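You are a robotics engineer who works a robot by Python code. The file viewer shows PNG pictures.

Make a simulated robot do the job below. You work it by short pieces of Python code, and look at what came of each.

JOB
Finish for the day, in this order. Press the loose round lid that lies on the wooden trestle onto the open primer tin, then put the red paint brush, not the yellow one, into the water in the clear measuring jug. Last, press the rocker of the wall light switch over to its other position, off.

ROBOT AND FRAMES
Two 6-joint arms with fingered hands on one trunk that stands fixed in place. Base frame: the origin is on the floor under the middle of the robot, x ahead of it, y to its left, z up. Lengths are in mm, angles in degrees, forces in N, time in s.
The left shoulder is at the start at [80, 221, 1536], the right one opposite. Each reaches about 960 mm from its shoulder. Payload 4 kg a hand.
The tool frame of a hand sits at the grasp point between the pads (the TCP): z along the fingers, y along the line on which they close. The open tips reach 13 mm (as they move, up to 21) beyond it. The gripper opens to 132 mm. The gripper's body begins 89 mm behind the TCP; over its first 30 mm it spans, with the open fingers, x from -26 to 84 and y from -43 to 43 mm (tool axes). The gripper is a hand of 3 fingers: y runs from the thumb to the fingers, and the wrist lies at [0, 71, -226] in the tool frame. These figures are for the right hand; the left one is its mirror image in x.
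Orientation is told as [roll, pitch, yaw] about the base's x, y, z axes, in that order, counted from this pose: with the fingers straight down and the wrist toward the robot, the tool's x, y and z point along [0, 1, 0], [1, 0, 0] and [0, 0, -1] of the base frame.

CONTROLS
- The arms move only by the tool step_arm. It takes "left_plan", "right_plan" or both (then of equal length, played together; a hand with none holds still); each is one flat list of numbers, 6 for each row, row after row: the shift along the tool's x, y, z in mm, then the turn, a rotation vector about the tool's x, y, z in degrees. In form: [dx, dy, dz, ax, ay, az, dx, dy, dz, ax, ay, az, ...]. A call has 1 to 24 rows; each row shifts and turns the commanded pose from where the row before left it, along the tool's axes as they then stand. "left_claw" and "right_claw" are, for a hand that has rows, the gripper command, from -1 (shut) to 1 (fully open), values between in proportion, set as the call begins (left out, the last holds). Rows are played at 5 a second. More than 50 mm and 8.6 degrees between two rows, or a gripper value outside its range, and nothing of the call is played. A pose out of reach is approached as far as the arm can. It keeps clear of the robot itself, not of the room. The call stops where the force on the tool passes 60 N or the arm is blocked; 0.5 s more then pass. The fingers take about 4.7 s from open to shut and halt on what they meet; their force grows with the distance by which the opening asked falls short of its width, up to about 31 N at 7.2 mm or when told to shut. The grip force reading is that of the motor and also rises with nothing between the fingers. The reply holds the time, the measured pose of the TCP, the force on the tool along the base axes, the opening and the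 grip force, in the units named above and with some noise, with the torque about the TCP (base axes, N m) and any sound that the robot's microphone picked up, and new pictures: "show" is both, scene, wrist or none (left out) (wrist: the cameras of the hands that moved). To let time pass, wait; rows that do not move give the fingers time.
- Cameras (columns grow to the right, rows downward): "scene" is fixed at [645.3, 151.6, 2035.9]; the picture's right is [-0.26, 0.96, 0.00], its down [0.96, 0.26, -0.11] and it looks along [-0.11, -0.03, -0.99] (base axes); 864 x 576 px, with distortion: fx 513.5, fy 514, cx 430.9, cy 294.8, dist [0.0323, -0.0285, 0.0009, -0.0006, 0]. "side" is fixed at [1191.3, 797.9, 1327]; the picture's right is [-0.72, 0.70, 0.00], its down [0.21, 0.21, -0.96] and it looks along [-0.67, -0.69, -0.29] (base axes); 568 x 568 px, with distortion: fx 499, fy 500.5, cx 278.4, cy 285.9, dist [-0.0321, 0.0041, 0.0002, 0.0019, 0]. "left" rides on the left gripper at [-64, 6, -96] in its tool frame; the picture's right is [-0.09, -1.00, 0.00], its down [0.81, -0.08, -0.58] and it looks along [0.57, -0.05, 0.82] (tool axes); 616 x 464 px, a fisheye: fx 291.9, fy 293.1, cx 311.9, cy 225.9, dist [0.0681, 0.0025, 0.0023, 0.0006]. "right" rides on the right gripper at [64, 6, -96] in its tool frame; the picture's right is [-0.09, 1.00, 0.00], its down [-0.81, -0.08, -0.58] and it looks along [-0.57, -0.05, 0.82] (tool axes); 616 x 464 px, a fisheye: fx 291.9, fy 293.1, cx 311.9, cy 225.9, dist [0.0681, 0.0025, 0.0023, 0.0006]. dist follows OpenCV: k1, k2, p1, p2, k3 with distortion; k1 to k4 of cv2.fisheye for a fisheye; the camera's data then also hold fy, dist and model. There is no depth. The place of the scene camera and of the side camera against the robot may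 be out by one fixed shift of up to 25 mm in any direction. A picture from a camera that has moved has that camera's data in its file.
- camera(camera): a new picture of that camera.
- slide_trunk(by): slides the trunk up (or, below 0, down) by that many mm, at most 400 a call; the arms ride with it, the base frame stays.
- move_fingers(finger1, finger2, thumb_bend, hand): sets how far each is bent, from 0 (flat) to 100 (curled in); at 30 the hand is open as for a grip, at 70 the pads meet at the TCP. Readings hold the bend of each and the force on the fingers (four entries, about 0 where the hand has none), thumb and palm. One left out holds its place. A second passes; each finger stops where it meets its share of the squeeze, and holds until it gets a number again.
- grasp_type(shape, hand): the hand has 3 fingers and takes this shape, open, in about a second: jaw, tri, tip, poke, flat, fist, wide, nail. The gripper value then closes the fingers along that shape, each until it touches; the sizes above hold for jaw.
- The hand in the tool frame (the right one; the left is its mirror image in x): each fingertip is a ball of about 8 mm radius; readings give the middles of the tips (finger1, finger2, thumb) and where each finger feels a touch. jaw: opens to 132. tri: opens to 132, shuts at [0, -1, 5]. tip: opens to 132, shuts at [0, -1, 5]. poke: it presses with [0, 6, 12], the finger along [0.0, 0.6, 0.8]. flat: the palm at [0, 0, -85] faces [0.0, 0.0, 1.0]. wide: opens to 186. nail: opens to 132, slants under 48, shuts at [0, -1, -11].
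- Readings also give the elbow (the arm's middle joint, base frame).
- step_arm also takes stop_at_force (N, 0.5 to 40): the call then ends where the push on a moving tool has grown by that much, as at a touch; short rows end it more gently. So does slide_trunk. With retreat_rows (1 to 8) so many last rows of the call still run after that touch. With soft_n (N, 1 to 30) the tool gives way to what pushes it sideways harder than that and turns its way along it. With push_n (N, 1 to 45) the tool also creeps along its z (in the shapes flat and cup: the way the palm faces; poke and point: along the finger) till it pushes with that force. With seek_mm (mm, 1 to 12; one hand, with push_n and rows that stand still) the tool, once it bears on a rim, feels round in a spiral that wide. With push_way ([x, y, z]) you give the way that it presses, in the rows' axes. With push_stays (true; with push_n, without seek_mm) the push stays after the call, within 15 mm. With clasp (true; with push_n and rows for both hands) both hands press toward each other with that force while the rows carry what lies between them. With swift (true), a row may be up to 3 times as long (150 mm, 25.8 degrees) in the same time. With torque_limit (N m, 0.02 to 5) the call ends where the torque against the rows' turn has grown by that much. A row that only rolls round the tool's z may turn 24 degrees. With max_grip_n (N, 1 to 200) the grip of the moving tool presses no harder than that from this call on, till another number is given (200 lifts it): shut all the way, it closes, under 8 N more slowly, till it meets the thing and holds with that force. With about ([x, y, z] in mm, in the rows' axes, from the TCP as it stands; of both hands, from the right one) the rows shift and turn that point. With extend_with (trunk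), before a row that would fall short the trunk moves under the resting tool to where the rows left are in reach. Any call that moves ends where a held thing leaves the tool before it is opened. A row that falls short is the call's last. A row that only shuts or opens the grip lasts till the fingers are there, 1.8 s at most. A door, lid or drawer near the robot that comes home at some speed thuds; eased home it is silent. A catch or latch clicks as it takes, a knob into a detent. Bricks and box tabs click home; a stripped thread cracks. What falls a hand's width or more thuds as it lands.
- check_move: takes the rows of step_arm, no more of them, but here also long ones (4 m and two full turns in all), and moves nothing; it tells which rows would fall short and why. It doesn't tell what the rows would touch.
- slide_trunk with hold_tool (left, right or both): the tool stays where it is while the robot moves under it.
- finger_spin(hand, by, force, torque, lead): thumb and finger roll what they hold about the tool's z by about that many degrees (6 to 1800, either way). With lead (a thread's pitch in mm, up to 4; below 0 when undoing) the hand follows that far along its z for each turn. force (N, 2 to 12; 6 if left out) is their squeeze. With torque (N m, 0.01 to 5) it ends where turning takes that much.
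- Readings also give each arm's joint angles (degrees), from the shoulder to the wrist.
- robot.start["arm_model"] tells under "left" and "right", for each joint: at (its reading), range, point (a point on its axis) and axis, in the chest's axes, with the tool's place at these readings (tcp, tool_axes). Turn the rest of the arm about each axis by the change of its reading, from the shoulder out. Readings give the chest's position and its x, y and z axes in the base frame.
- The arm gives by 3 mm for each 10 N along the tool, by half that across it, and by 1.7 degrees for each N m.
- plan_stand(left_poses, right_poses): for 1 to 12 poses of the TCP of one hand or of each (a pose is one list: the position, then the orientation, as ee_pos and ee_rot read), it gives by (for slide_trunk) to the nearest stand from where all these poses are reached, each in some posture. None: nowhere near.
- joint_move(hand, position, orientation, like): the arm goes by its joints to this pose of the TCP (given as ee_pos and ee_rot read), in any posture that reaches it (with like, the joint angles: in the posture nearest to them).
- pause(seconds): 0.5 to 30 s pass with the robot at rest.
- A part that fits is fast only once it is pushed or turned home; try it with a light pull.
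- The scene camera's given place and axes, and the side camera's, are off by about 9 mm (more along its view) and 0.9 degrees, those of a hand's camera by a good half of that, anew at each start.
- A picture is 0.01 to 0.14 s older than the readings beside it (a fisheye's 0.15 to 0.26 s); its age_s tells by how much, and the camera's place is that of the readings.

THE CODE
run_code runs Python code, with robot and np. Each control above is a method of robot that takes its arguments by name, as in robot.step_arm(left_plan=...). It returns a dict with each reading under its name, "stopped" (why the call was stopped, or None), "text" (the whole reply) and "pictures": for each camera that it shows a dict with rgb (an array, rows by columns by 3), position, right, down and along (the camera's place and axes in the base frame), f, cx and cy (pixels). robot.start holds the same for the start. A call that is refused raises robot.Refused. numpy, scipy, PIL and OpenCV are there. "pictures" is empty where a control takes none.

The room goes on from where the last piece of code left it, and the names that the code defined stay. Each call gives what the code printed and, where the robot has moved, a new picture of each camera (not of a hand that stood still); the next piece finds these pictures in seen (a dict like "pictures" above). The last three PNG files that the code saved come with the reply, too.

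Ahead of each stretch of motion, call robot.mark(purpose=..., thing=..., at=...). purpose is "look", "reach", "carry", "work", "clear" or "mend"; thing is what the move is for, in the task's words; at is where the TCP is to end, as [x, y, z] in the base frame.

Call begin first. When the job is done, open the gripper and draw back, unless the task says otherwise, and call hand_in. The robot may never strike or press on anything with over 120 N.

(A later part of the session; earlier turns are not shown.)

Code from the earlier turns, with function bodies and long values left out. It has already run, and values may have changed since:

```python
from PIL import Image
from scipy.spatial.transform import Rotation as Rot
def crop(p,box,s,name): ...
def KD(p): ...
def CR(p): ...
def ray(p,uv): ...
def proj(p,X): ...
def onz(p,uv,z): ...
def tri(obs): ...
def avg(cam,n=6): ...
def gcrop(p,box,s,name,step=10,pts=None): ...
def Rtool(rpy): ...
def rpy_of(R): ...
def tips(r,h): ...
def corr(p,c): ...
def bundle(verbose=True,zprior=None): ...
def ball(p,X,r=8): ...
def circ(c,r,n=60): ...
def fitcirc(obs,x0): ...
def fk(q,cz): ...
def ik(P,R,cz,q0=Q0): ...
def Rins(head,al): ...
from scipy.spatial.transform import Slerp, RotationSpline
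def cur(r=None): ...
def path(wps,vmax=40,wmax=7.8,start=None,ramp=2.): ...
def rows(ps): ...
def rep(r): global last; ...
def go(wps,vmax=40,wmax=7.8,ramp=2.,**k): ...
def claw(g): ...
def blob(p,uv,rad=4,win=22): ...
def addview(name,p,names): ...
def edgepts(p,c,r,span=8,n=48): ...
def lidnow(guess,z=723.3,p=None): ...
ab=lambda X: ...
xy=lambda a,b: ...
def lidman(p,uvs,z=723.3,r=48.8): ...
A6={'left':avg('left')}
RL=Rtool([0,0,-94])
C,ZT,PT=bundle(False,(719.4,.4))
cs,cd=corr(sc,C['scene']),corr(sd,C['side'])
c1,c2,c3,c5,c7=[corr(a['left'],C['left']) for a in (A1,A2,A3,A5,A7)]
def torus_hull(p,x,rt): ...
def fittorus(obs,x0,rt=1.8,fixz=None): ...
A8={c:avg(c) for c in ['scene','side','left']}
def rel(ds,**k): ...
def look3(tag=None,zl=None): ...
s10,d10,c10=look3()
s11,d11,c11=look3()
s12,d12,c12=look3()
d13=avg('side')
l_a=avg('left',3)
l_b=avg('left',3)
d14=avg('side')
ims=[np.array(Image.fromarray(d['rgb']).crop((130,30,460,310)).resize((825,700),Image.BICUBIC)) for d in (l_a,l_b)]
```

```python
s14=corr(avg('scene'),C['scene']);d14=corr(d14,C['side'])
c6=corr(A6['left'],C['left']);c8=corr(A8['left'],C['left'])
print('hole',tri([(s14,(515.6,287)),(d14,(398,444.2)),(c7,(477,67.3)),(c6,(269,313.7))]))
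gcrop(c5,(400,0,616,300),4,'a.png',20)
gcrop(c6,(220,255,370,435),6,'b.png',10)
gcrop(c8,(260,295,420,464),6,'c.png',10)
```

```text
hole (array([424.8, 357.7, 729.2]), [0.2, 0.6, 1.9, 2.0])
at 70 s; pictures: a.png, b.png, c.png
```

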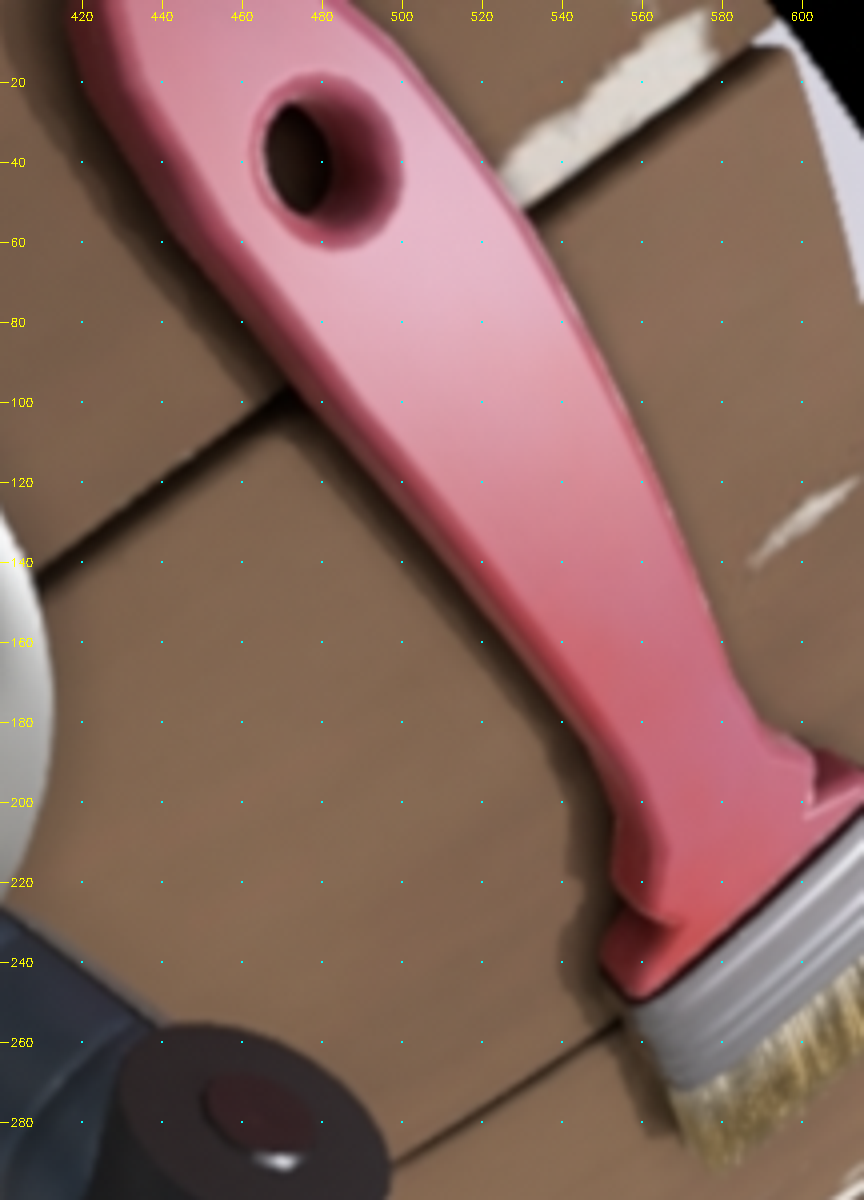

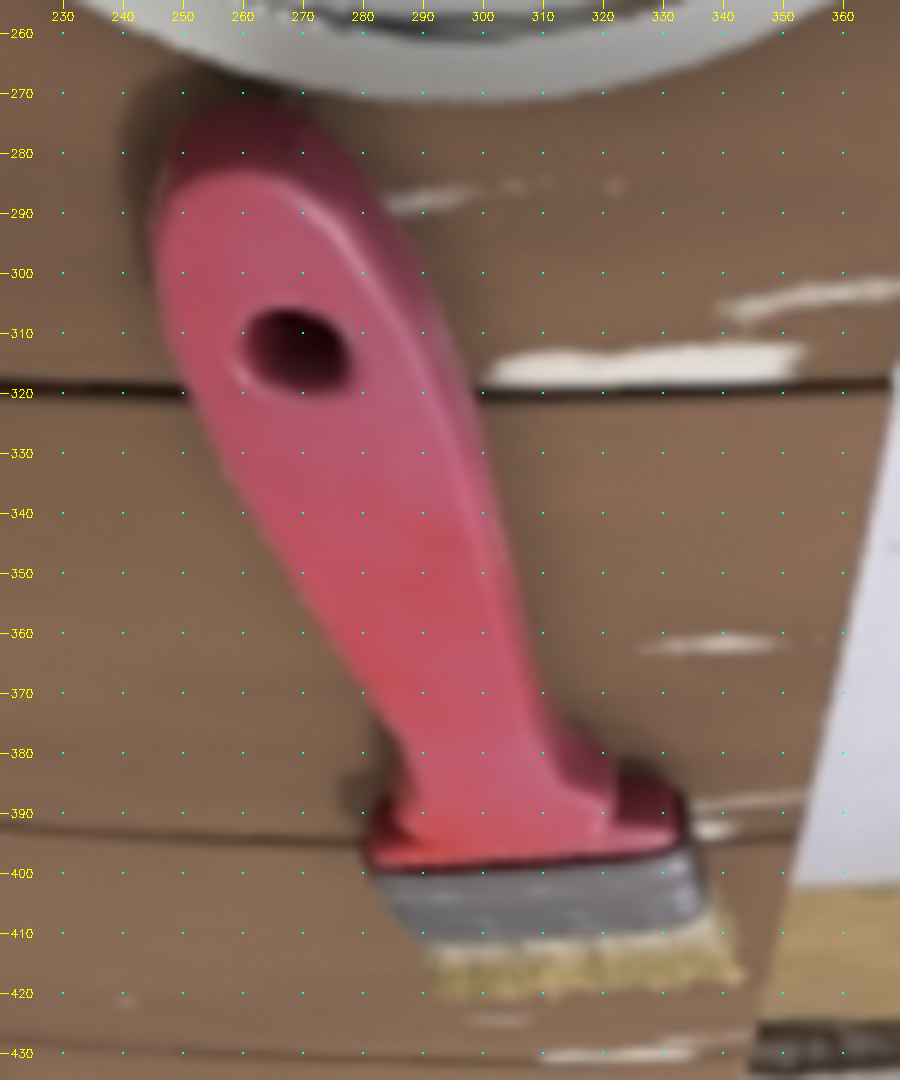

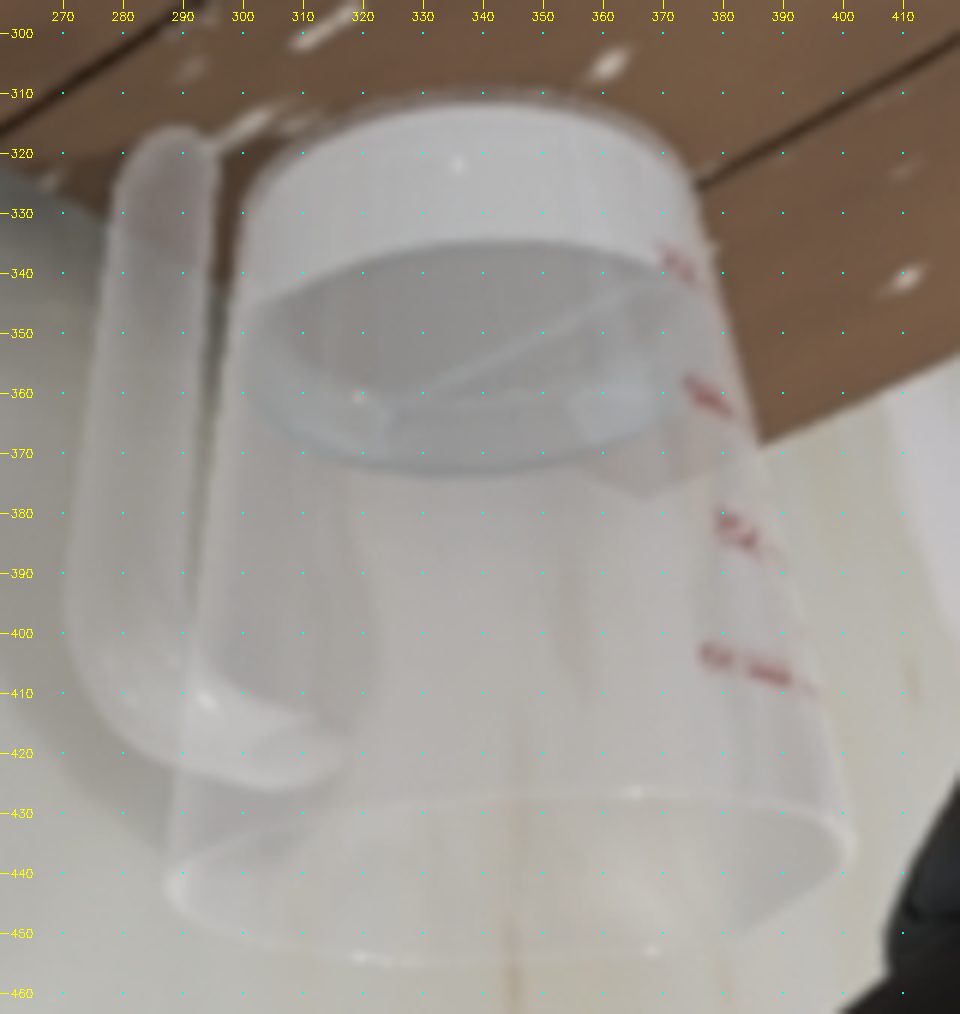

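```python
bt=onz(s14,(561.5,342),726); hole=np.array([424.8,357.7]); bd=(bt[:2]-hole);bd/=np.linalg.norm(bd); ang=np.degrees(np.arctan2(bd[1],bd[0]));print(ang)
RB=Rtool([0,0,ang-90]); G=hole+24.5*bd
w=[([545,258,858],Rtool([0,0,-75])),(np.r_[G+[12,-14],790],Rtool([0,0,-44])),(np.r_[G,755],RB)]
q=np.array([-12,26,69,-40,-99,-87.])
for p_,R_ in path(w,vmax=28,ramp=3,start=(np.array([619,175,864.]),RL)):
    q,e=ik(p_,R_,1400.5,q)
    assert e<.1 and q[4]>-114.5,(p_,q)
robot.mark(purpose='clear',thing='lid on the primer tin',at=[619,175,864])
rel([[0,0,2],[0,0,6],[0,0,7]],left_claw=claw(106))
robot.mark(purpose='reach',thing='red paint brush',at=[float(G[0]),float(G[1]),732])
go(w,vmax=28,ramp=3,left_claw=claw(48))
A15={c:avg(c,4) for c in ['scene','side','left']}
c15=corr(A15['left'],C['left'])
gcrop(c15,(180,60,440,380),3,'a.png',20,proj(c15,np.array([np.r_[hole+s*bd,729.5] for s in np.arange(-25,185,12.5)])))
gcrop(A15['scene'],(395,308,460,373),12,'b.png',10)
gcrop(A15['side'],(228,370,300,425),12,'c.png',10)
```

```text
54.56515456334938
stopped: None
t: 71.0
left_ee_pos: [618.4, 175.5, 863.5]
left_ee_rot: [-0.1, 0.0, -94.5]
left_contact_force: [0.4, 0.0, 0.2]
left_ft_torque: [0.01, 0.0, 0.04]
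left_finger_gap: 107.0
left_finger_force: 0.0
left_shape: jaw
left_bend: [38.0, 38.0, 37.0]
left_finger forces: [0.1, 0.1, 0.0, 0.0, 0.0, 0.0]
left_fingertips: [[-12.0, 61.5, 5.3], [12.2, 59.7, 6.2], [0.4, -61.0, 4.9]]
left_joint angles: [-12.3, 26.0, 0.0, 72.0, -40.5, -101.1, -89.1]
left joints allow a turn about the tool's z of: [80.0, -30.0]
chest position: [4.0, -1.3, 1400.4]
rows 15
stopped: None
t: 74.5
left_ee_pos: [439.3, 377.5, 752.8]
left_ee_rot: [-0.1, -0.2, -35.4]
left_contact_force: [-0.2, 0.2, 0.2]
left_ft_torque: [-0.02, 0.0, 0.02]
left_finger_gap: 48.8
left_finger_force: 0.1
left_shape: jaw
left_bend: [55.0, 55.0, 55.0]
left_finger forces: [0.0, 0.0, 0.0, 0.1, 0.0, 0.0]
left_fingertips: [[-12.2, 31.6, 4.0], [11.9, 31.6, 4.4], [0.0, -33.1, 4.3]]
left_joint angles: [15.5, 8.1, 0.0, 79.1, -32.3, -111.4, -56.4]
left joints allow a turn about the tool's z of: [110.0, 0.0]
chest position: [2.1, 0.7, 1401.1]
at 74 s; pictures: scene, left, side, a.png, b.png, c.png
```

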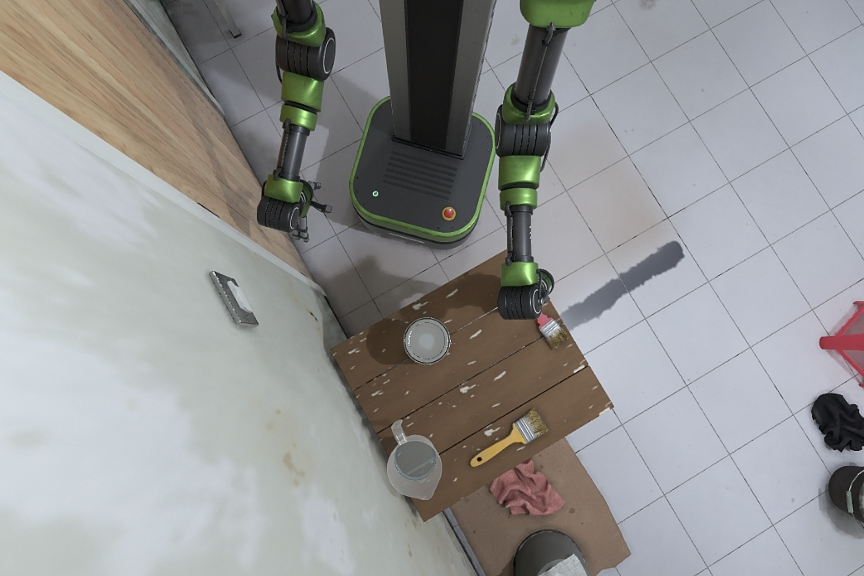

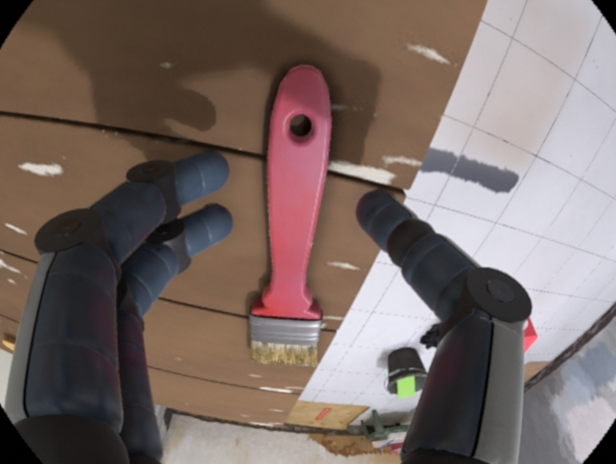

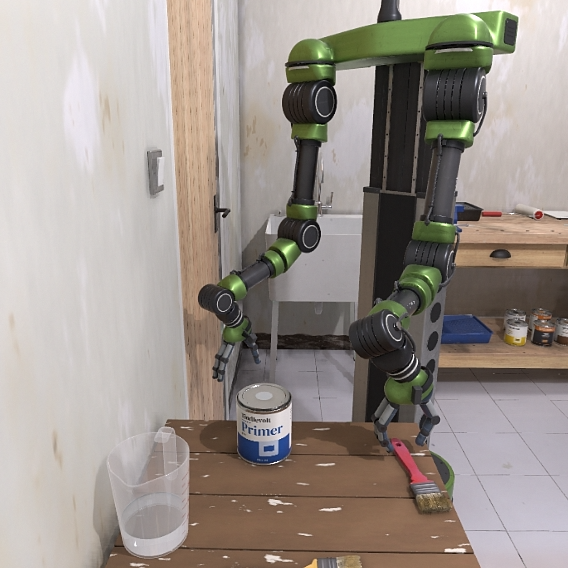

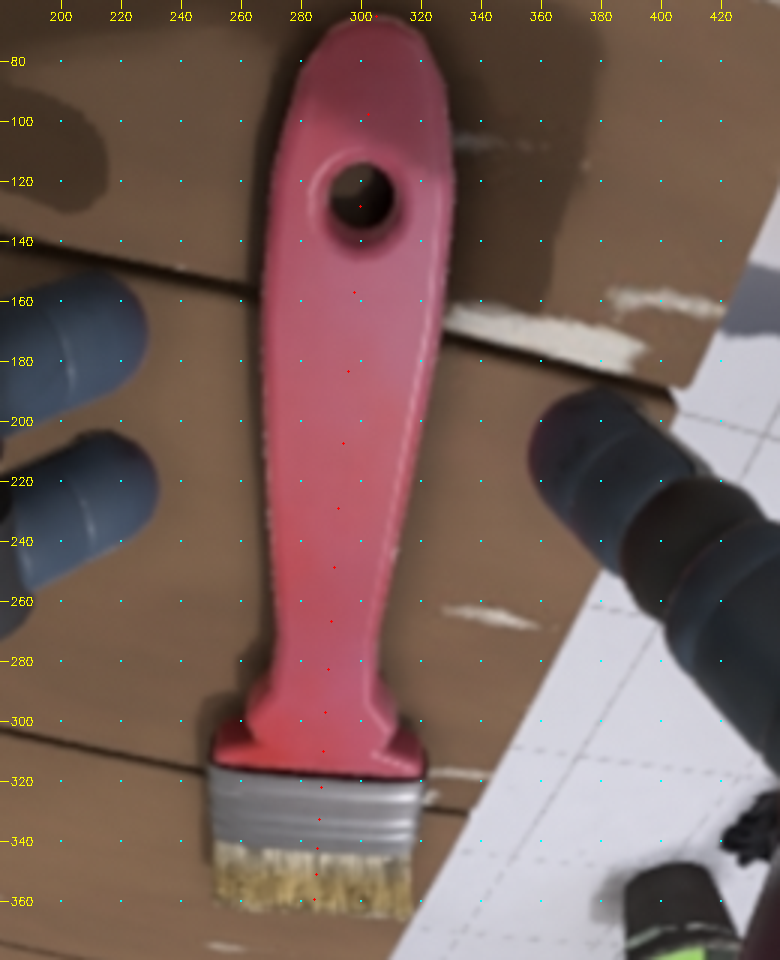

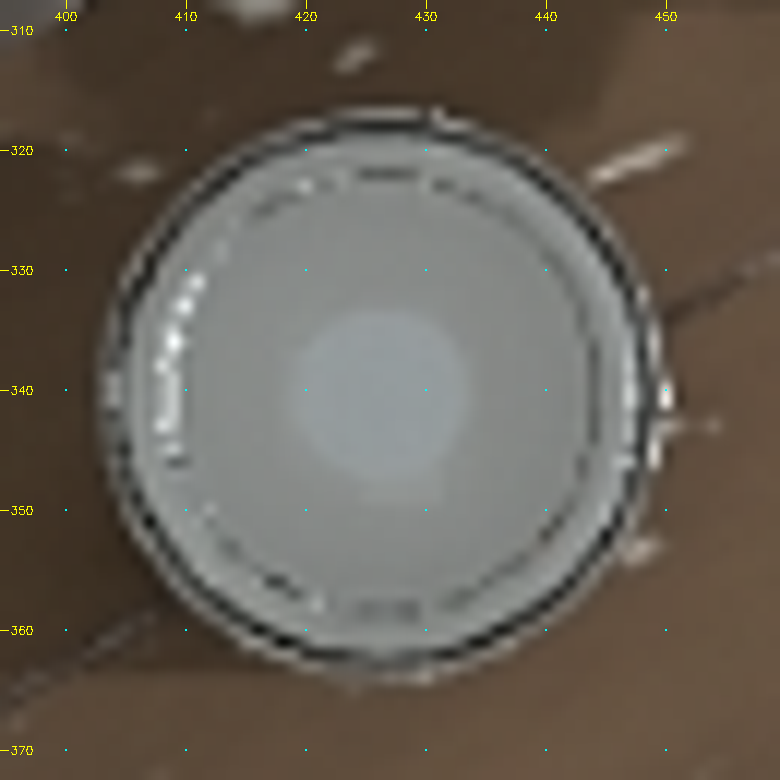

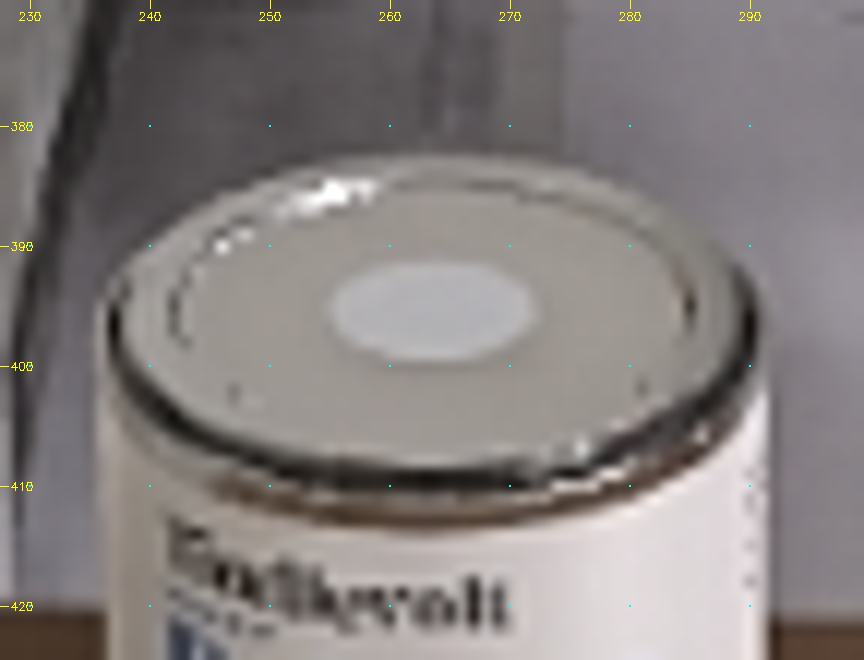

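```python
go([(np.r_[G+3*bd,731.0],RB)],vmax=6,ramp=2,left_claw=claw(40))
rep(robot.step_arm(left_plan=[0]*6*6,left_claw=-1,max_grip_n=28,push_n=4))
l_a=avg('left',3)
```

```text
rows 6
stopped: None
t: 75.9
left_ee_pos: [440.5, 378.6, 733.8]
left_ee_rot: [-0.1, -0.1, -35.3]
left_contact_force: [-0.3, 0.1, 0.2]
left_ft_torque: [-0.03, 0.0, -0.05]
left_finger_gap: 39.6
left_finger_force: 0.0
left_shape: jaw
left_bend: [58.0, 58.0, 58.0]
left_finger forces: [0.0, 0.9, 0.1, 0.0, 0.1, 0.0]
left_fingertips: [[-11.8, 28.2, 4.8], [12.3, 27.3, 5.0], [0.0, -29.0, 3.9]]
left_touch: [-, [16.1, 27.3, 15.4], -]
left_joint angles: [15.8, 9.0, 0.0, 74.5, -31.6, -108.2, -54.5]
left joints allow a turn about the tool's z of: [110.0, -20.0]
chest position: [2.0, 0.6, 1401.2]
stopped: None
t: 78.3
left_ee_pos: [438.8, 378.2, 732.4]
left_ee_rot: [0.2, 0.0, -35.4]
left_contact_force: [0.2, -2.4, 4.4]
left_mean force: [0.84, -1.34, 3.41]
left_ft_torque: [-0.1, -0.08, -0.04]
left_finger_gap: 23.4
left_finger_force: 27.3
left_shape: jaw
left_bend: [64.0, 64.0, 63.0]
left_finger forces: [17.4, 15.3, 0.1, 0.0, 27.6, 0.0]
left_fingertips: [[-11.9, 18.7, 5.4], [12.4, 17.7, 5.6], [0.5, -18.6, 2.0]]
left_touch: [[-11.1, 13.9, 6.3], [13.2, 12.6, 5.7], [-0.2, -12.4, 2.7]]
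left_joint angles: [15.7, 9.0, 0.0, 74.4, -31.8, -108.0, -54.3]
left joints allow a turn about the tool's z of: [110.0, -20.0]
chest position: [3.1, -1.2, 1400.9]
at 78 s; pictures: scene, left, side
```

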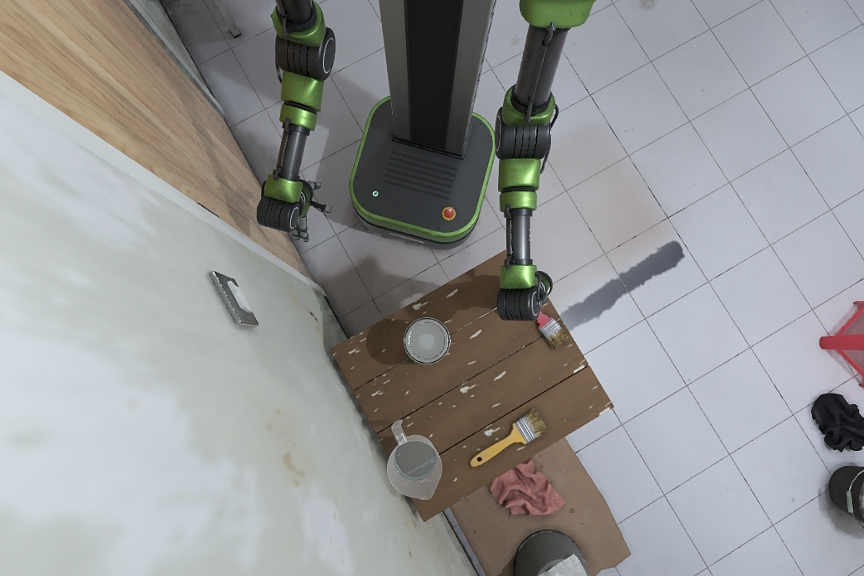

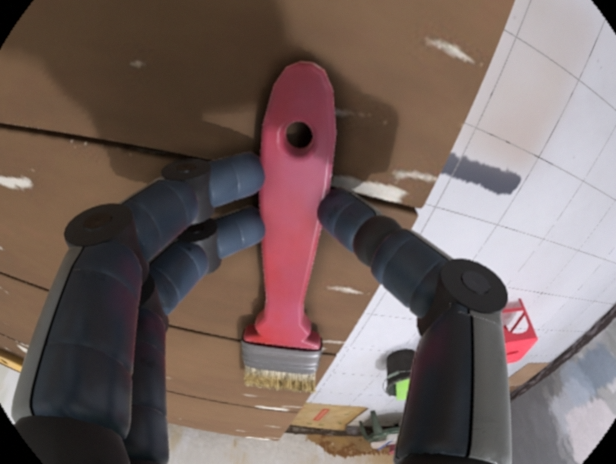

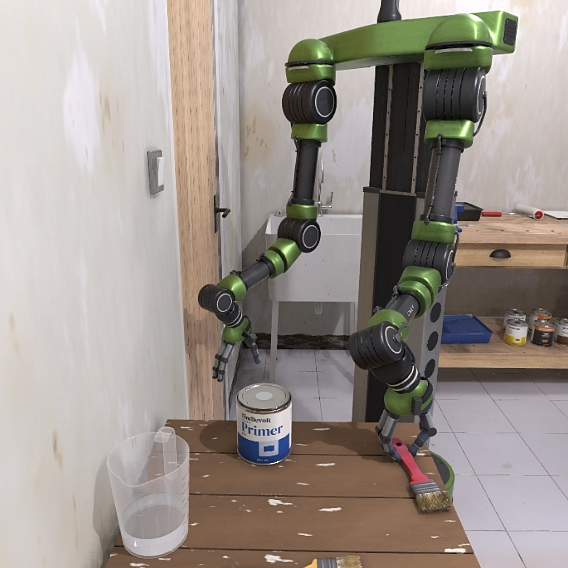

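```python
robot.mark(purpose='carry',thing='red paint brush',at=[925,234,870])
rel([[0,0,3],[0,0,6],[1,-1,8],[2,-1,7]])
l_b=avg('left',3)
ims=[np.array(Image.fromarray(d['rgb']).crop((200,40,400,410)).resize((600,1110),Image.BICUBIC)) for d in (l_a,l_b)]
Image.fromarray(np.hstack(ims)).save('a.png')
d16=corr(avg('side'),C['side']);gcrop(d16,(360,400,470,520),8,'b.png',10)
```

```text
stopped: None
t: 79.8
left_ee_pos: [441.2, 377.3, 756.5]
left_ee_rot: [0.1, 0.2, -35.3]
left_contact_force: [0.3, -0.3, -1.3]
left_ft_torque: [-0.05, 0.06, 0.01]
left_finger_gap: 23.4
left_finger_force: 28.2
left_shape: jaw
left_bend: [64.0, 64.0, 63.0]
left_finger forces: [14.3, 13.6, 0.0, 0.0, 28.0, 0.0]
left_fingertips: [[-11.9, 18.7, 5.4], [12.4, 17.7, 5.6], [0.5, -18.6, 2.0]]
left_touch: [[-9.8, 13.0, 4.8], [11.0, 12.7, 4.9], [-0.5, -12.6, 2.9]]
left_joint angles: [15.4, 8.5, 0.0, 78.9, -32.6, -111.7, -56.3]
left joints allow a turn about the tool's z of: [110.0, 0.0]
chest position: [2.3, -0.1, 1400.6]
at 80 s; pictures: scene, left, side, a.png, b.png
```

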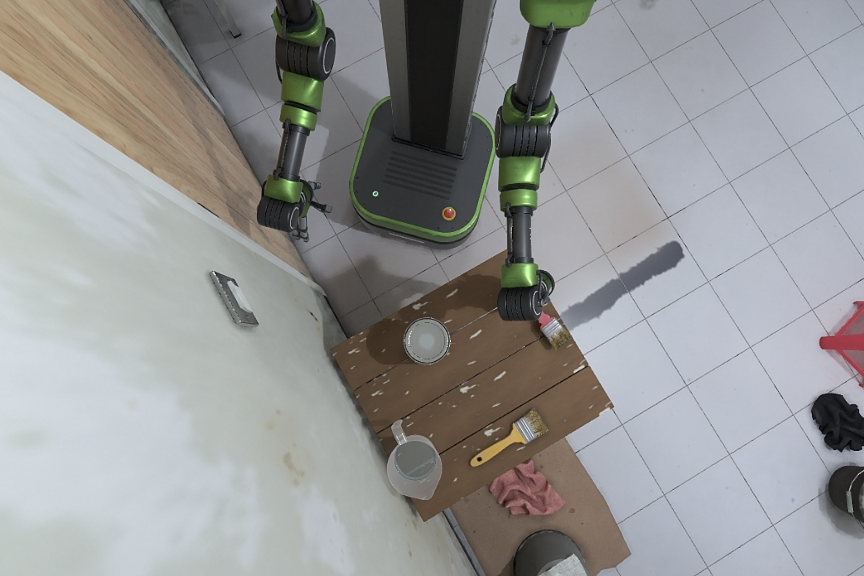

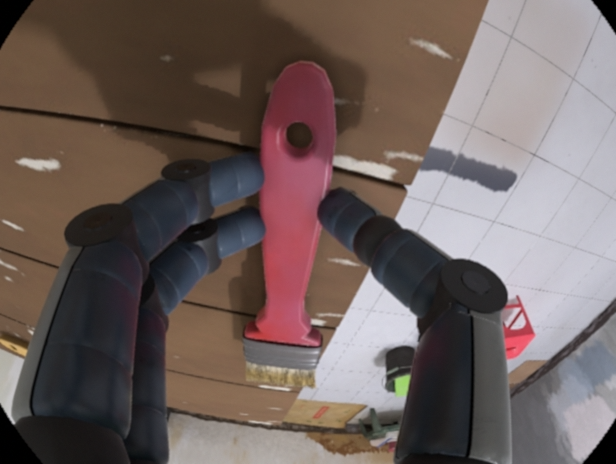

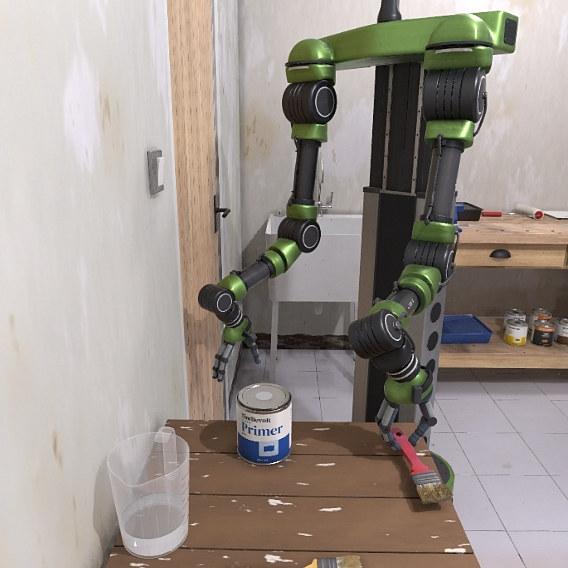

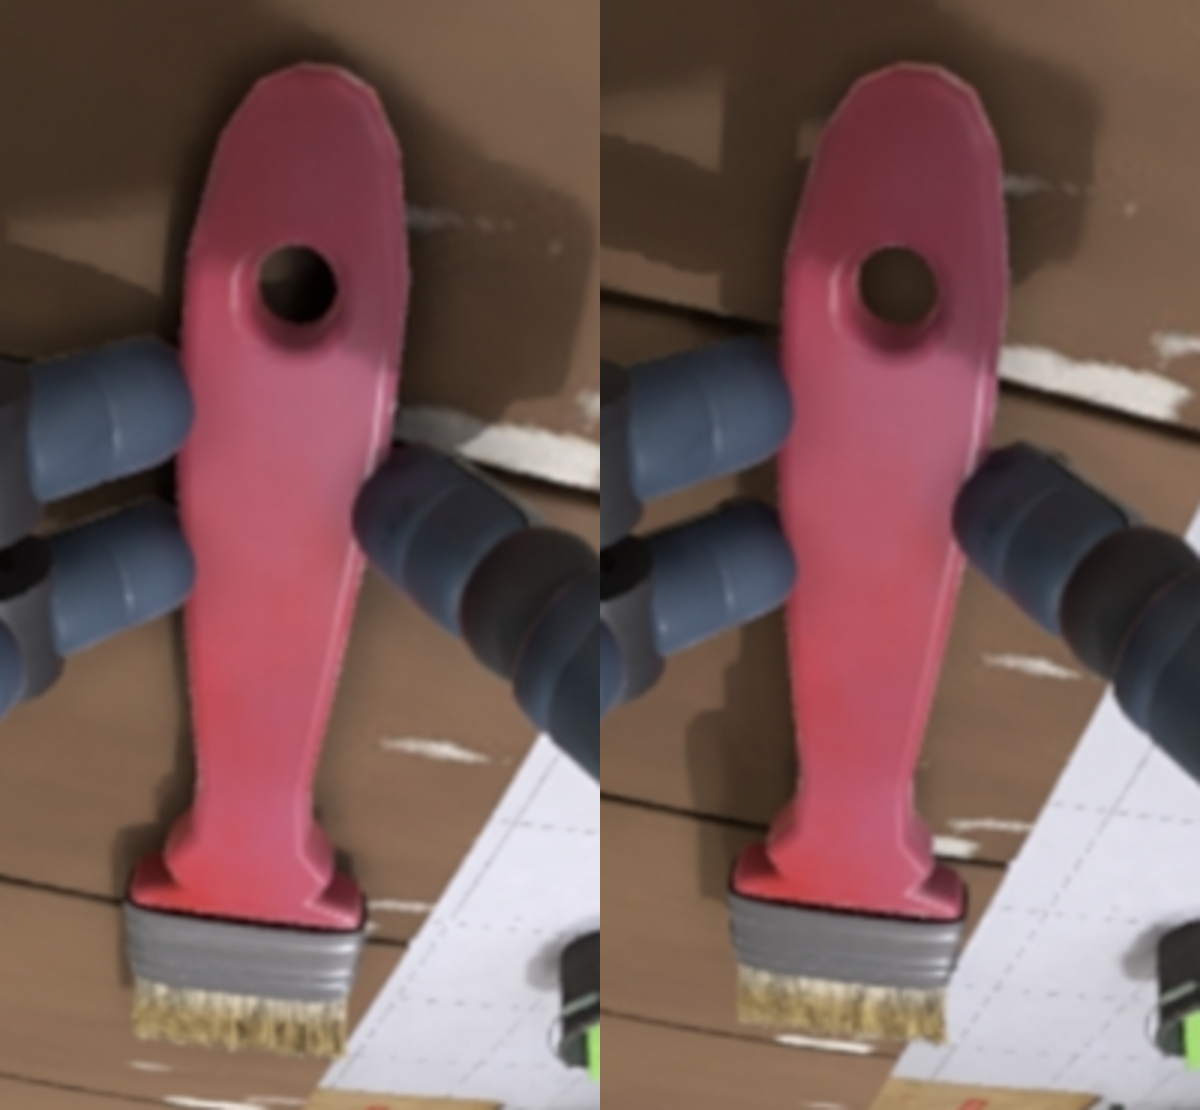

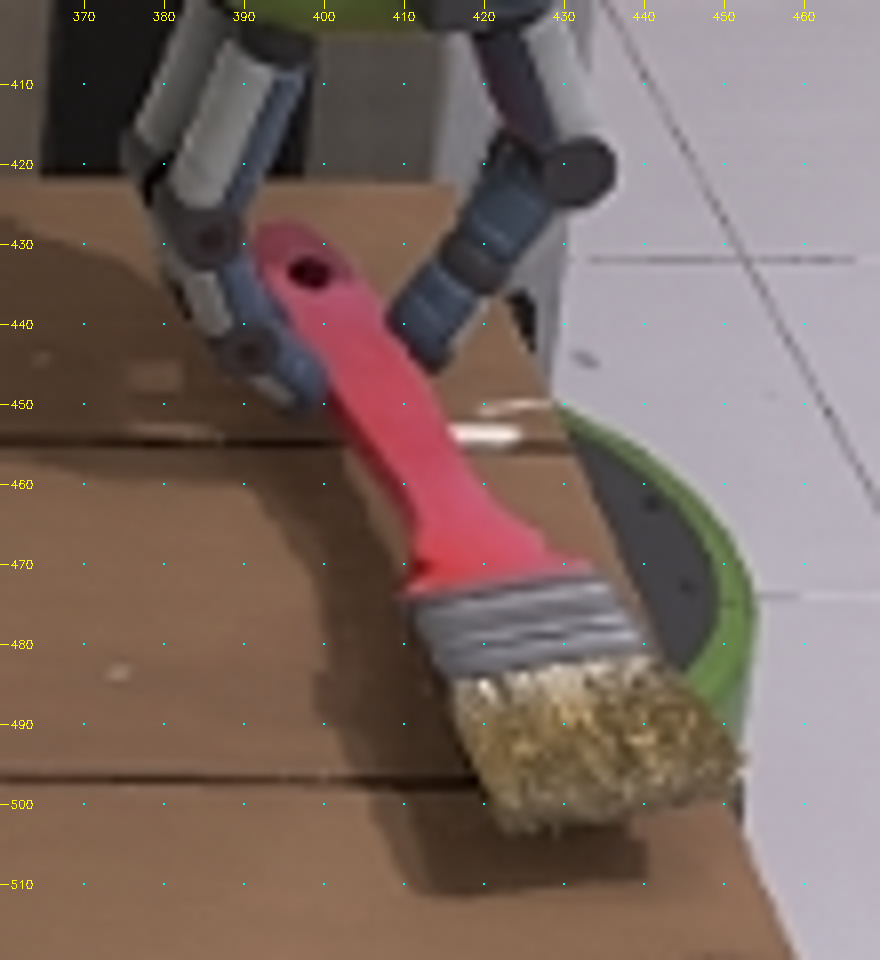

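```python
cb=corr(l_b,C['left']);p0,R_=cur()
t1=tri([(d16,(422.5,502.5)),(cb,(246,379.5))]);t2=tri([(d16,(452,496.5)),(cb,(314.5,386))])
print(t1,t2,R_.T@(t1[0]-p0),R_.T@(t2[0]-p0), R_.T@(tri([(d16,(398.5,433.3)),(cb,(298.5,138))])[0]-p0))
J,s=fitcirc([(cs,[(386.5,468),(441.7,468),(392,484.5),(402,494),(390.5,453)]),(cd,[(106.5,461),(189,450),(153,431.5),(125,438.5),(180,468),(112,448)]),(c8,[(286.7,442),(402.5,436),(330,455.5),(350,425.5)])],[891,222,864,60.]);print(J,s)
JB,s=fitcirc([(cs,[(414,434.3),(425,437)]),(cd,[(149,558.3),(130,554),(170,553),(185,540)]),(c8,[(343,309),(310,316),(368,315)])],[891,222,722,51.]);print(JB,s)
TIP=np.array([156.,-1,8])
HEAD=18; RJ=Rins(HEAD,24.5); hd=np.array([np.cos(np.radians(HEAD)),np.sin(np.radians(HEAD)),0])
tipf=np.r_[J[:2],726]-27*hd
Pf=tipf-RJ@TIP; Pup=Pf+[0,0,162]+8*hd
print(Pf,Pup)
sl=Slerp([0,1],Rot.from_matrix([R_,RJ]))
w=[([500,372,830],sl(.2).as_matrix()),([720,315,1010],sl(.75).as_matrix()),(Pup,RJ)]
ps=path(w,vmax=30,ramp=3);print(len(ps)-1)
q=np.array([15,8,79,-32,-111,-56.])
for p_,R2 in ps:
    q,e=ik(p_,R2,1400.5,q);t=p_+R2@TIP;print(p_,'tip',t,round(np.linalg.norm(t[:2]-J[:2])),q,round(e,1),'wrist',fk(q,1400.5)[2][4])
for cz in (1290,1275,1260):
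    q2,e=ik(Pf,RJ,cz,q);print(cz,q2,e,fk(q2,cz)[2][[2,4]])
print(robot.check_move(left_plan=rows(ps))['text'])
```

```text
(array([556.6, 490.6, 749. ]), [1.8, 1.8]) (array([512.5, 518.2, 752.2]), [1.7, 1.7]) [159.2  28.8   7.6] [156.2 -23.2   4.7] [-25.   -0.9   1.4]
[890.4 221.3 864.4  59.8] 0.5888360186184669
[891.4 221.3 720.9  50.6] 0.42220972379169036
[919.  231.6 871.3] [ 926.6  234.1 1033.3]
25
[441.2 377.3 756.5] tip [530.5 505.2 748.8] 458 [  15.3    8.8   78.4  -32.6 -111.8  -56.2] 0.0 wrist [499.3 335.7 981.9]
[443.5 377.2 759.8] tip [530.5 506.7 751.4] 459 [  15.6    9.    78.8  -31.7 -112.5  -55.8] 0.0 wrist [500.7 339.  986. ]
[450.5 376.9 769.5] tip [530.3 510.8 759. ] 462 [  16.7    9.8   79.8  -29.1 -114.5  -54.4] 0.0 wrist [504.4 348.7 998. ]
[462.5 376.1 785.7] tip [530.1 516.1 771. ] 466 [  18.8   10.1   81.9  -24.2 -115.   -51.9] 9.5 wrist [ 502.8  364.7 1013. ]
[477.7 374.6 804.8] tip [530.1 520.3 784.1] 468 [  20.9   10.2   84.3  -17.8 -115.   -47.8] 21.8 wrist [ 498.5  381.2 1028.1]
[493.9 372.7 823.4] tip [530.8 521.9 795.7] 469 [  22.7   10.4   86.2  -10.9 -115.   -42.5] 31.7 wrist [ 494.6  394.8 1041.2]
[511.1 370.5 841.9] tip [532.7 521.1 806.3] 467 [  24.1   10.8   87.7   -3.7 -115.   -36. ] 38.8 wrist [ 492.1  405.8 1053.4]
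[529.1 367.6 861.6] tip [535.7 517.3 817.6] 462 [  25.1   11.2   89.3    3.9 -115.   -28.6] 43.5 wrist [ 490.6  413.8 1066.1]
[547.7 363.8 882.2] tip [540.  510.5 829.1] 454 [  25.7   11.9   90.7   11.6 -115.   -20.3] 44.9 wrist [ 491.2  419.3 1079.8]
[567.1 359.4 903.2] tip [545.8 500.9 840.6] 444 [  26.    12.9   91.9   19.1 -115.   -11.6] 42.7 wrist [ 494.7  423.1 1094.7]
[587.2 354.3 923.8] tip [553.5 488.6 851.6] 430 [  25.9   14.4   92.5   26.2 -115.    -2.6] 36.4 wrist [ 501.3  426.  1111.1]
[607.9 348.7 943.6] tip [563.2 473.9 861.7] 413 [  25.7   16.4   92.7   32.5 -115.     6.1] 26.1 wrist [ 510.9  428.2 1128.8]
[629.2 342.6 962. ] tip [575.  457.  870.6] 394 [  25.2   18.9   92.4   37.9 -115.    14.4] 11.9 wrist [ 523.3  429.8 1147.5]
[651.2 336.1 978.5] tip [589.2 438.1 877.7] 371 [  24.5   20.9   92.    42.2 -113.2   21.8] 0.0 wrist [ 534.2  428.  1162.2]
[673.7 329.2 992.3] tip [605.8 417.6 882.9] 346 [  23.2   21.    92.3   45.2 -106.8   28.1] 0.0 wrist [ 538.5  417.9 1164.9]
[ 696.7  322.1 1003. ] tip [624.9 395.8 885.5] 318 [ 21.6  21.   92.   47.2 -99.4  33.6] 0.0 wrist [ 544.5  405.  1163.9]
[ 720.4  314.9 1010.1] tip [646.7 373.  885.2] 287 [ 19.6  21.1  91.1  48.2 -91.1  38.3] 0.0 wrist [ 552.4  389.2 1158.9]
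[ 748.2  305.8 1015.6] tip [674.4 352.3 886. ] 253 [ 17.2  22.6  88.1  48.3 -83.8  41.7] 0.0 wrist [ 569.7  372.5 1155.6]
[ 775.8  295.9 1020.5] tip [703.  331.2 886.9] 217 [ 14.6  24.4  84.7  48.  -76.4  44.7] 0.0 wrist [ 588.2  354.1 1152.1]
[ 803.4  285.4 1024.6] tip [732.3 309.9 887.6] 181 [ 12.1  26.6  80.6  47.6 -69.   47.5] 0.0 wrist [ 608.   334.6 1148.3]
[ 830.8  274.4 1027.9] tip [762.4 288.6 888.2] 145 [  9.6  29.2  75.7  47.2 -61.4  49.9] 0.0 wrist [ 628.8  314.2 1144.3]
[ 858.2  263.1 1030.5] tip [793.1 267.4 888.6] 108 [  7.2  32.4  69.7  47.  -53.7  51.8] 0.0 wrist [ 650.7  293.  1139.8]
[ 885.6  251.6 1032.3] tip [824.4 246.4 888.6] 71 [  4.8  36.1  62.5  47.3 -45.7  53. ] 0.0 wrist [ 673.5  271.3 1135. ]
[ 908.4  241.9 1033.1] tip [850.9 229.1 888.4] 40 [  2.9  40.   55.   48.5 -38.6  52.9] 0.0 wrist [ 693.2  252.8 1130.6]
[ 922.1  236.  1033.3] tip [866.9 218.8 888.1] 24 [  1.9  42.7  49.5  50.3 -34.1  51.8] 0.0 wrist [ 705.4  241.6 1127.8]
[ 926.6  234.1 1033.3] tip [872.3 215.4 888. ] 19 [  1.5  43.8  47.5  51.1 -32.5  51.2] 0.0 wrist [ 709.5  237.9 1126.8]
1290 [  1.3  44.   38.3  64.  -27.5  36.3] 5.325872436436074e-13 [[ 368.   227.8 1047.6]
 [ 701.9  235.4  964.8]]
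1275 [  1.3  43.   42.7  58.5 -29.2  42.6] 3.6262201183156572e-12 [[ 363.7  227.7 1027.5]
 [ 701.9  235.4  964.8]]
1260 [  1.3  42.4  46.4  54.  -30.9  47.7] 1.321411521199935e-13 [[ 360.8  227.7 1009.2]
 [ 701.9  235.4  964.8]]
Traceback (most recent call last):
  File "code38", line 20, in <module>
    print(robot.check_move(left_plan=rows(ps))['text'])
          ~~~~~~~~~~~~~~~~^^^^^^^^^^^^^^^^^^^^
Refused: plan must be a list of 6 to 144 entries
at 80 s; pictures: none, as the robot has not moved
```

```python
TIP=np.array([157.5,2.3,8])
Pf=tipf-RJ@TIP; Pup=Pf+[0,0,160]+3*hd
qa,_=ik(p0,R_,1400.5,np.array([15,8,79,-32,-111,-56.])); qb,_=ik(Pup,RJ,1400.5,q)
Rm=lambda t:fk(qa+(qb-qa)*t,1400.5)[1]
w=[([545,365,850],Rm(.25)),([670,330,955],Rm(.55)),([800,285,1020],Rm(.8)),(Pup,RJ)]
ps=path(w,vmax=36,wmax=8.2,ramp=3);print(len(ps)-1)
q=qa
for p_,R2 in ps:
    q,e=ik(p_,R2,1400.5,q);t=p_+R2@TIP;print(p_,'tip',t,round(np.linalg.norm(t[:2]-J[:2])),q,round(e,1),'wrist',fk(q,1400.5)[2][4])
print(robot.check_move(left_plan=rows(ps))['text'])
```

```text
24
[441.2 377.3 756.5] tip [534.1 504.5 748.8] 455 [  15.3    8.8   78.4  -32.6 -111.8  -56.2] 0.0 wrist [499.3 335.7 981.9]
[445.2 377.1 760.2] tip [537.  505.1 753.8] 453 [  15.4    8.6   79.4  -31.8 -111.9  -55.8] 0.0 wrist [499.1 336.9 986.9]
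[457.2 376.2 771.2] tip [545.6 506.7 768.7] 448 [  15.9    8.4   82.2  -29.7 -111.9  -54.3] 0.0 wrist [ 498.1  340.3 1001.3]
[476.9 374.4 789.2] tip [559.1 508.9 792.7] 439 [  16.6    7.9   86.4  -25.9 -111.5  -51.5] 0.0 wrist [ 495.6  344.7 1023.1]
[500.1 371.7 810.3] tip [573.8 510.8 819.8] 429 [  17.2    7.5   90.6  -21.4 -110.4  -47.6] 0.0 wrist [ 491.5  348.3 1045.4]
[522.8 368.5 830.5] tip [587.1 511.8 845. ] 420 [  17.5    7.    94.3  -16.9 -108.5  -43.1] 0.0 wrist [ 486.6  349.8 1063.4]
[545. 365. 850.] tip [599.  512.1 868. ] 412 [  17.7    6.5   97.2  -12.7 -105.8  -38.2] 0.0 wrist [ 481.4  349.3 1077.2]
[566.3 360.8 868.9] tip [606.5 512.9 880.4] 407 [  18.3    7.5   98.2   -7.1 -105.5  -32.4] 0.0 wrist [ 484.9  354.8 1090.9]
[586.7 355.8 887.6] tip [613.4 511.2 891.1] 401 [  18.5    8.3   99.1   -1.8 -104.4  -26.2] 0.0 wrist [ 487.5  357.4 1102.2]
[606.8 350.  905.8] tip [620.3 507.1 900. ] 393 [  18.4    8.9   99.9    3.2 -102.4  -19.7] 0.0 wrist [ 489.7  357.3 1111.1]
[626.9 343.8 923.1] tip [628.1 500.6 906.9] 383 [ 17.9   9.4 100.3   7.7 -99.5 -13. ] 0.0 wrist [ 492.4  354.4 1117.3]
[647.3 337.2 939.3] tip [637.2 492.1 911.8] 371 [ 17.    9.8 100.4  11.6 -95.4  -6.4] 0.0 wrist [ 496.3  348.9 1120.9]
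[668.5 330.5 954.1] tip [648.2 481.8 914.6] 356 [ 15.8  10.3  99.9  14.7 -90.4   0. ] 0.0 wrist [ 502.1  341.1 1121.7]
[690.6 323.6 968.2] tip [660.5 468.  912.6] 337 [ 14.9  12.3  98.1  18.5 -87.6   7. ] 0.0 wrist [ 516.   337.  1127.1]
[713.1 316.2 982.5] tip [674.4 451.3 910.8] 316 [ 13.7  14.5  96.1  22.  -84.4  13.8] 0.0 wrist [ 530.9  331.5 1132.5]
[736.1 308.5 995.8] tip [690.3 431.9 909. ] 291 [ 12.4  16.7  93.7  25.  -80.2  20.5] 0.0 wrist [ 546.7  324.  1136.5]
[ 759.5  300.2 1007.4] tip [708.3 410.  906.4] 262 [ 10.9  18.9  90.8  27.4 -75.1  27. ] 0.0 wrist [ 563.3  314.4 1138.5]
[ 783.3  291.4 1016.1] tip [728.4 385.8 902.3] 231 [  9.2  21.2  87.2  29.5 -69.1  33. ] 0.0 wrist [ 580.9  302.8 1137.7]
[ 807.6  282.  1021.3] tip [750.2 359.1 896.3] 197 [  7.6  23.8  82.7  31.5 -62.7  38.6] 0.0 wrist [ 600.5  290.8 1134.9]
[ 832.5  271.7 1025.2] tip [772.9 329.5 891.1] 160 [  6.2  27.2  77.2  34.3 -57.2  43.8] 0.0 wrist [ 622.9  280.6 1134.3]
[ 857.8  260.6 1028.6] tip [797.6 297.9 887.7] 120 [  4.8  30.9  71.   37.3 -51.1  48.3] 0.0 wrist [ 645.9  268.9 1133. ]
[ 883.7  248.7 1031.1] tip [824.2 264.9 885.9] 79 [  3.3  35.1  63.6  40.9 -44.3  51.8] 0.0 wrist [ 669.6  255.7 1131. ]
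[ 905.7  238.2 1032.3] tip [847.8 236.7 885.6] 45 [  2.1  39.1  56.2  45.  -38.   53.2] 0.0 wrist [ 689.8  243.6 1128.6]
[ 919.   231.8 1032.6] tip [862.5 219.6 885.9] 28 [  1.4  41.9  50.9  48.5 -34.   52.9] 0.0 wrist [ 702.2  236.  1126.8]
[ 923.5  229.6 1032.6] tip [867.6 213.8 886. ] 24 [  1.1  43.   48.9  50.  -32.6  52.5] 0.0 wrist [ 706.3  233.4 1126.2]
every row is in reach
left fingertips at the last pose, as now bent (base frame): [[928.0, 250.0, 1042.0], [918.0, 247.0, 1020.0], [932.0, 214.0, 1033.0]]
at 80 s; pictures: scene, side
```

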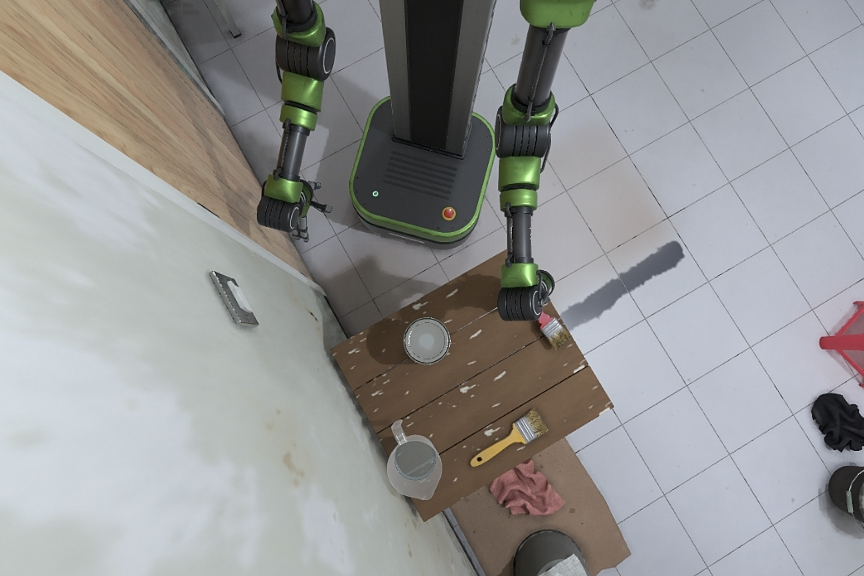

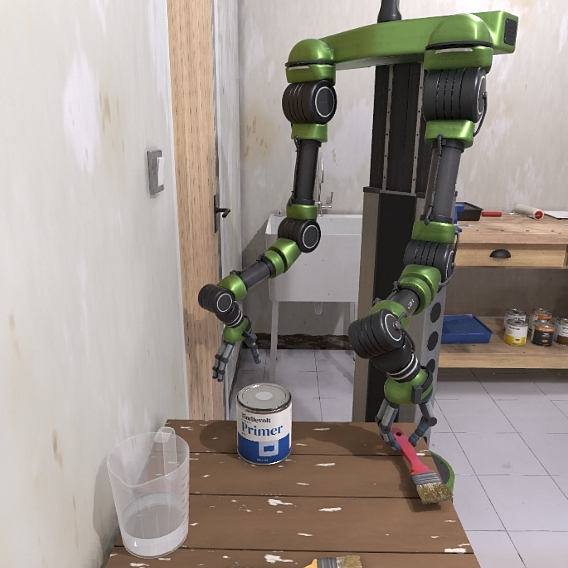

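```python
robot.mark(purpose='carry',thing='red paint brush',at=[float(v) for v in Pf])
rep(robot.step_arm(left_plan=rows(ps)))
def lookjug():
    A={c:avg(c,4) for c in ['scene','side','left']}
    s,d,c=corr(A['scene'],C['scene']),corr(A['side'],C['side']),corr(A['left'],C['left'])
    p0,R_=cur(); tp_=np.array([p0+R_@(TIP+[0,y,0]) for y in np.linspace(-25,25,11)]); print('tip rel jug',tp_[5]-np.r_[J[:2],0])
    X=np.r_[tp_,circ(J[:3],J[3]),circ(JB[:3],JB[3])]
    gcrop(d,(60,270,330,568),4,'a.png',20,proj(d,X));gcrop(s,(365,400,465,520),8,'b.png',10,proj(s,X));gcrop(c,(130,40,470,420),3,'c.png',20,proj(c,X))
    return s,d,c
s17,d17,c17=lookjug()
```

```text
stopped: None
t: 85.1
left_ee_pos: [924.4, 228.3, 1031.7]
left_ee_rot: [-65.6, 0.1, 108.2]
left_contact_force: [0.3, -0.2, -0.2]
left_ft_torque: [-0.01, 0.02, -0.03]
left_finger_gap: 22.3
left_finger_force: 27.5
left_shape: jaw
left_bend: [64.0, 65.0, 63.0]
left_finger forces: [13.2, 12.5, 0.0, 0.0, 25.6, 0.0]
left_fingertips: [[-12.1, 17.0, 4.5], [12.5, 16.6, 4.5], [0.0, -18.6, 2.7]]
left_touch: [[-10.9, 11.6, 5.8], [11.2, 12.1, 4.1], [0.3, -13.1, 2.8]]
left_joint angles: [1.1, 42.5, 0.0, 50.1, 49.6, -32.6, 53.1]
left joints allow a turn about the tool's z of: [120.0, -30.0]
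chest position: [3.6, -0.1, 1400.8]
tip rel jug [-21.5  -9.1 885. ]
at 85 s; pictures: scene, left, side, a.png, b.png, c.png
```

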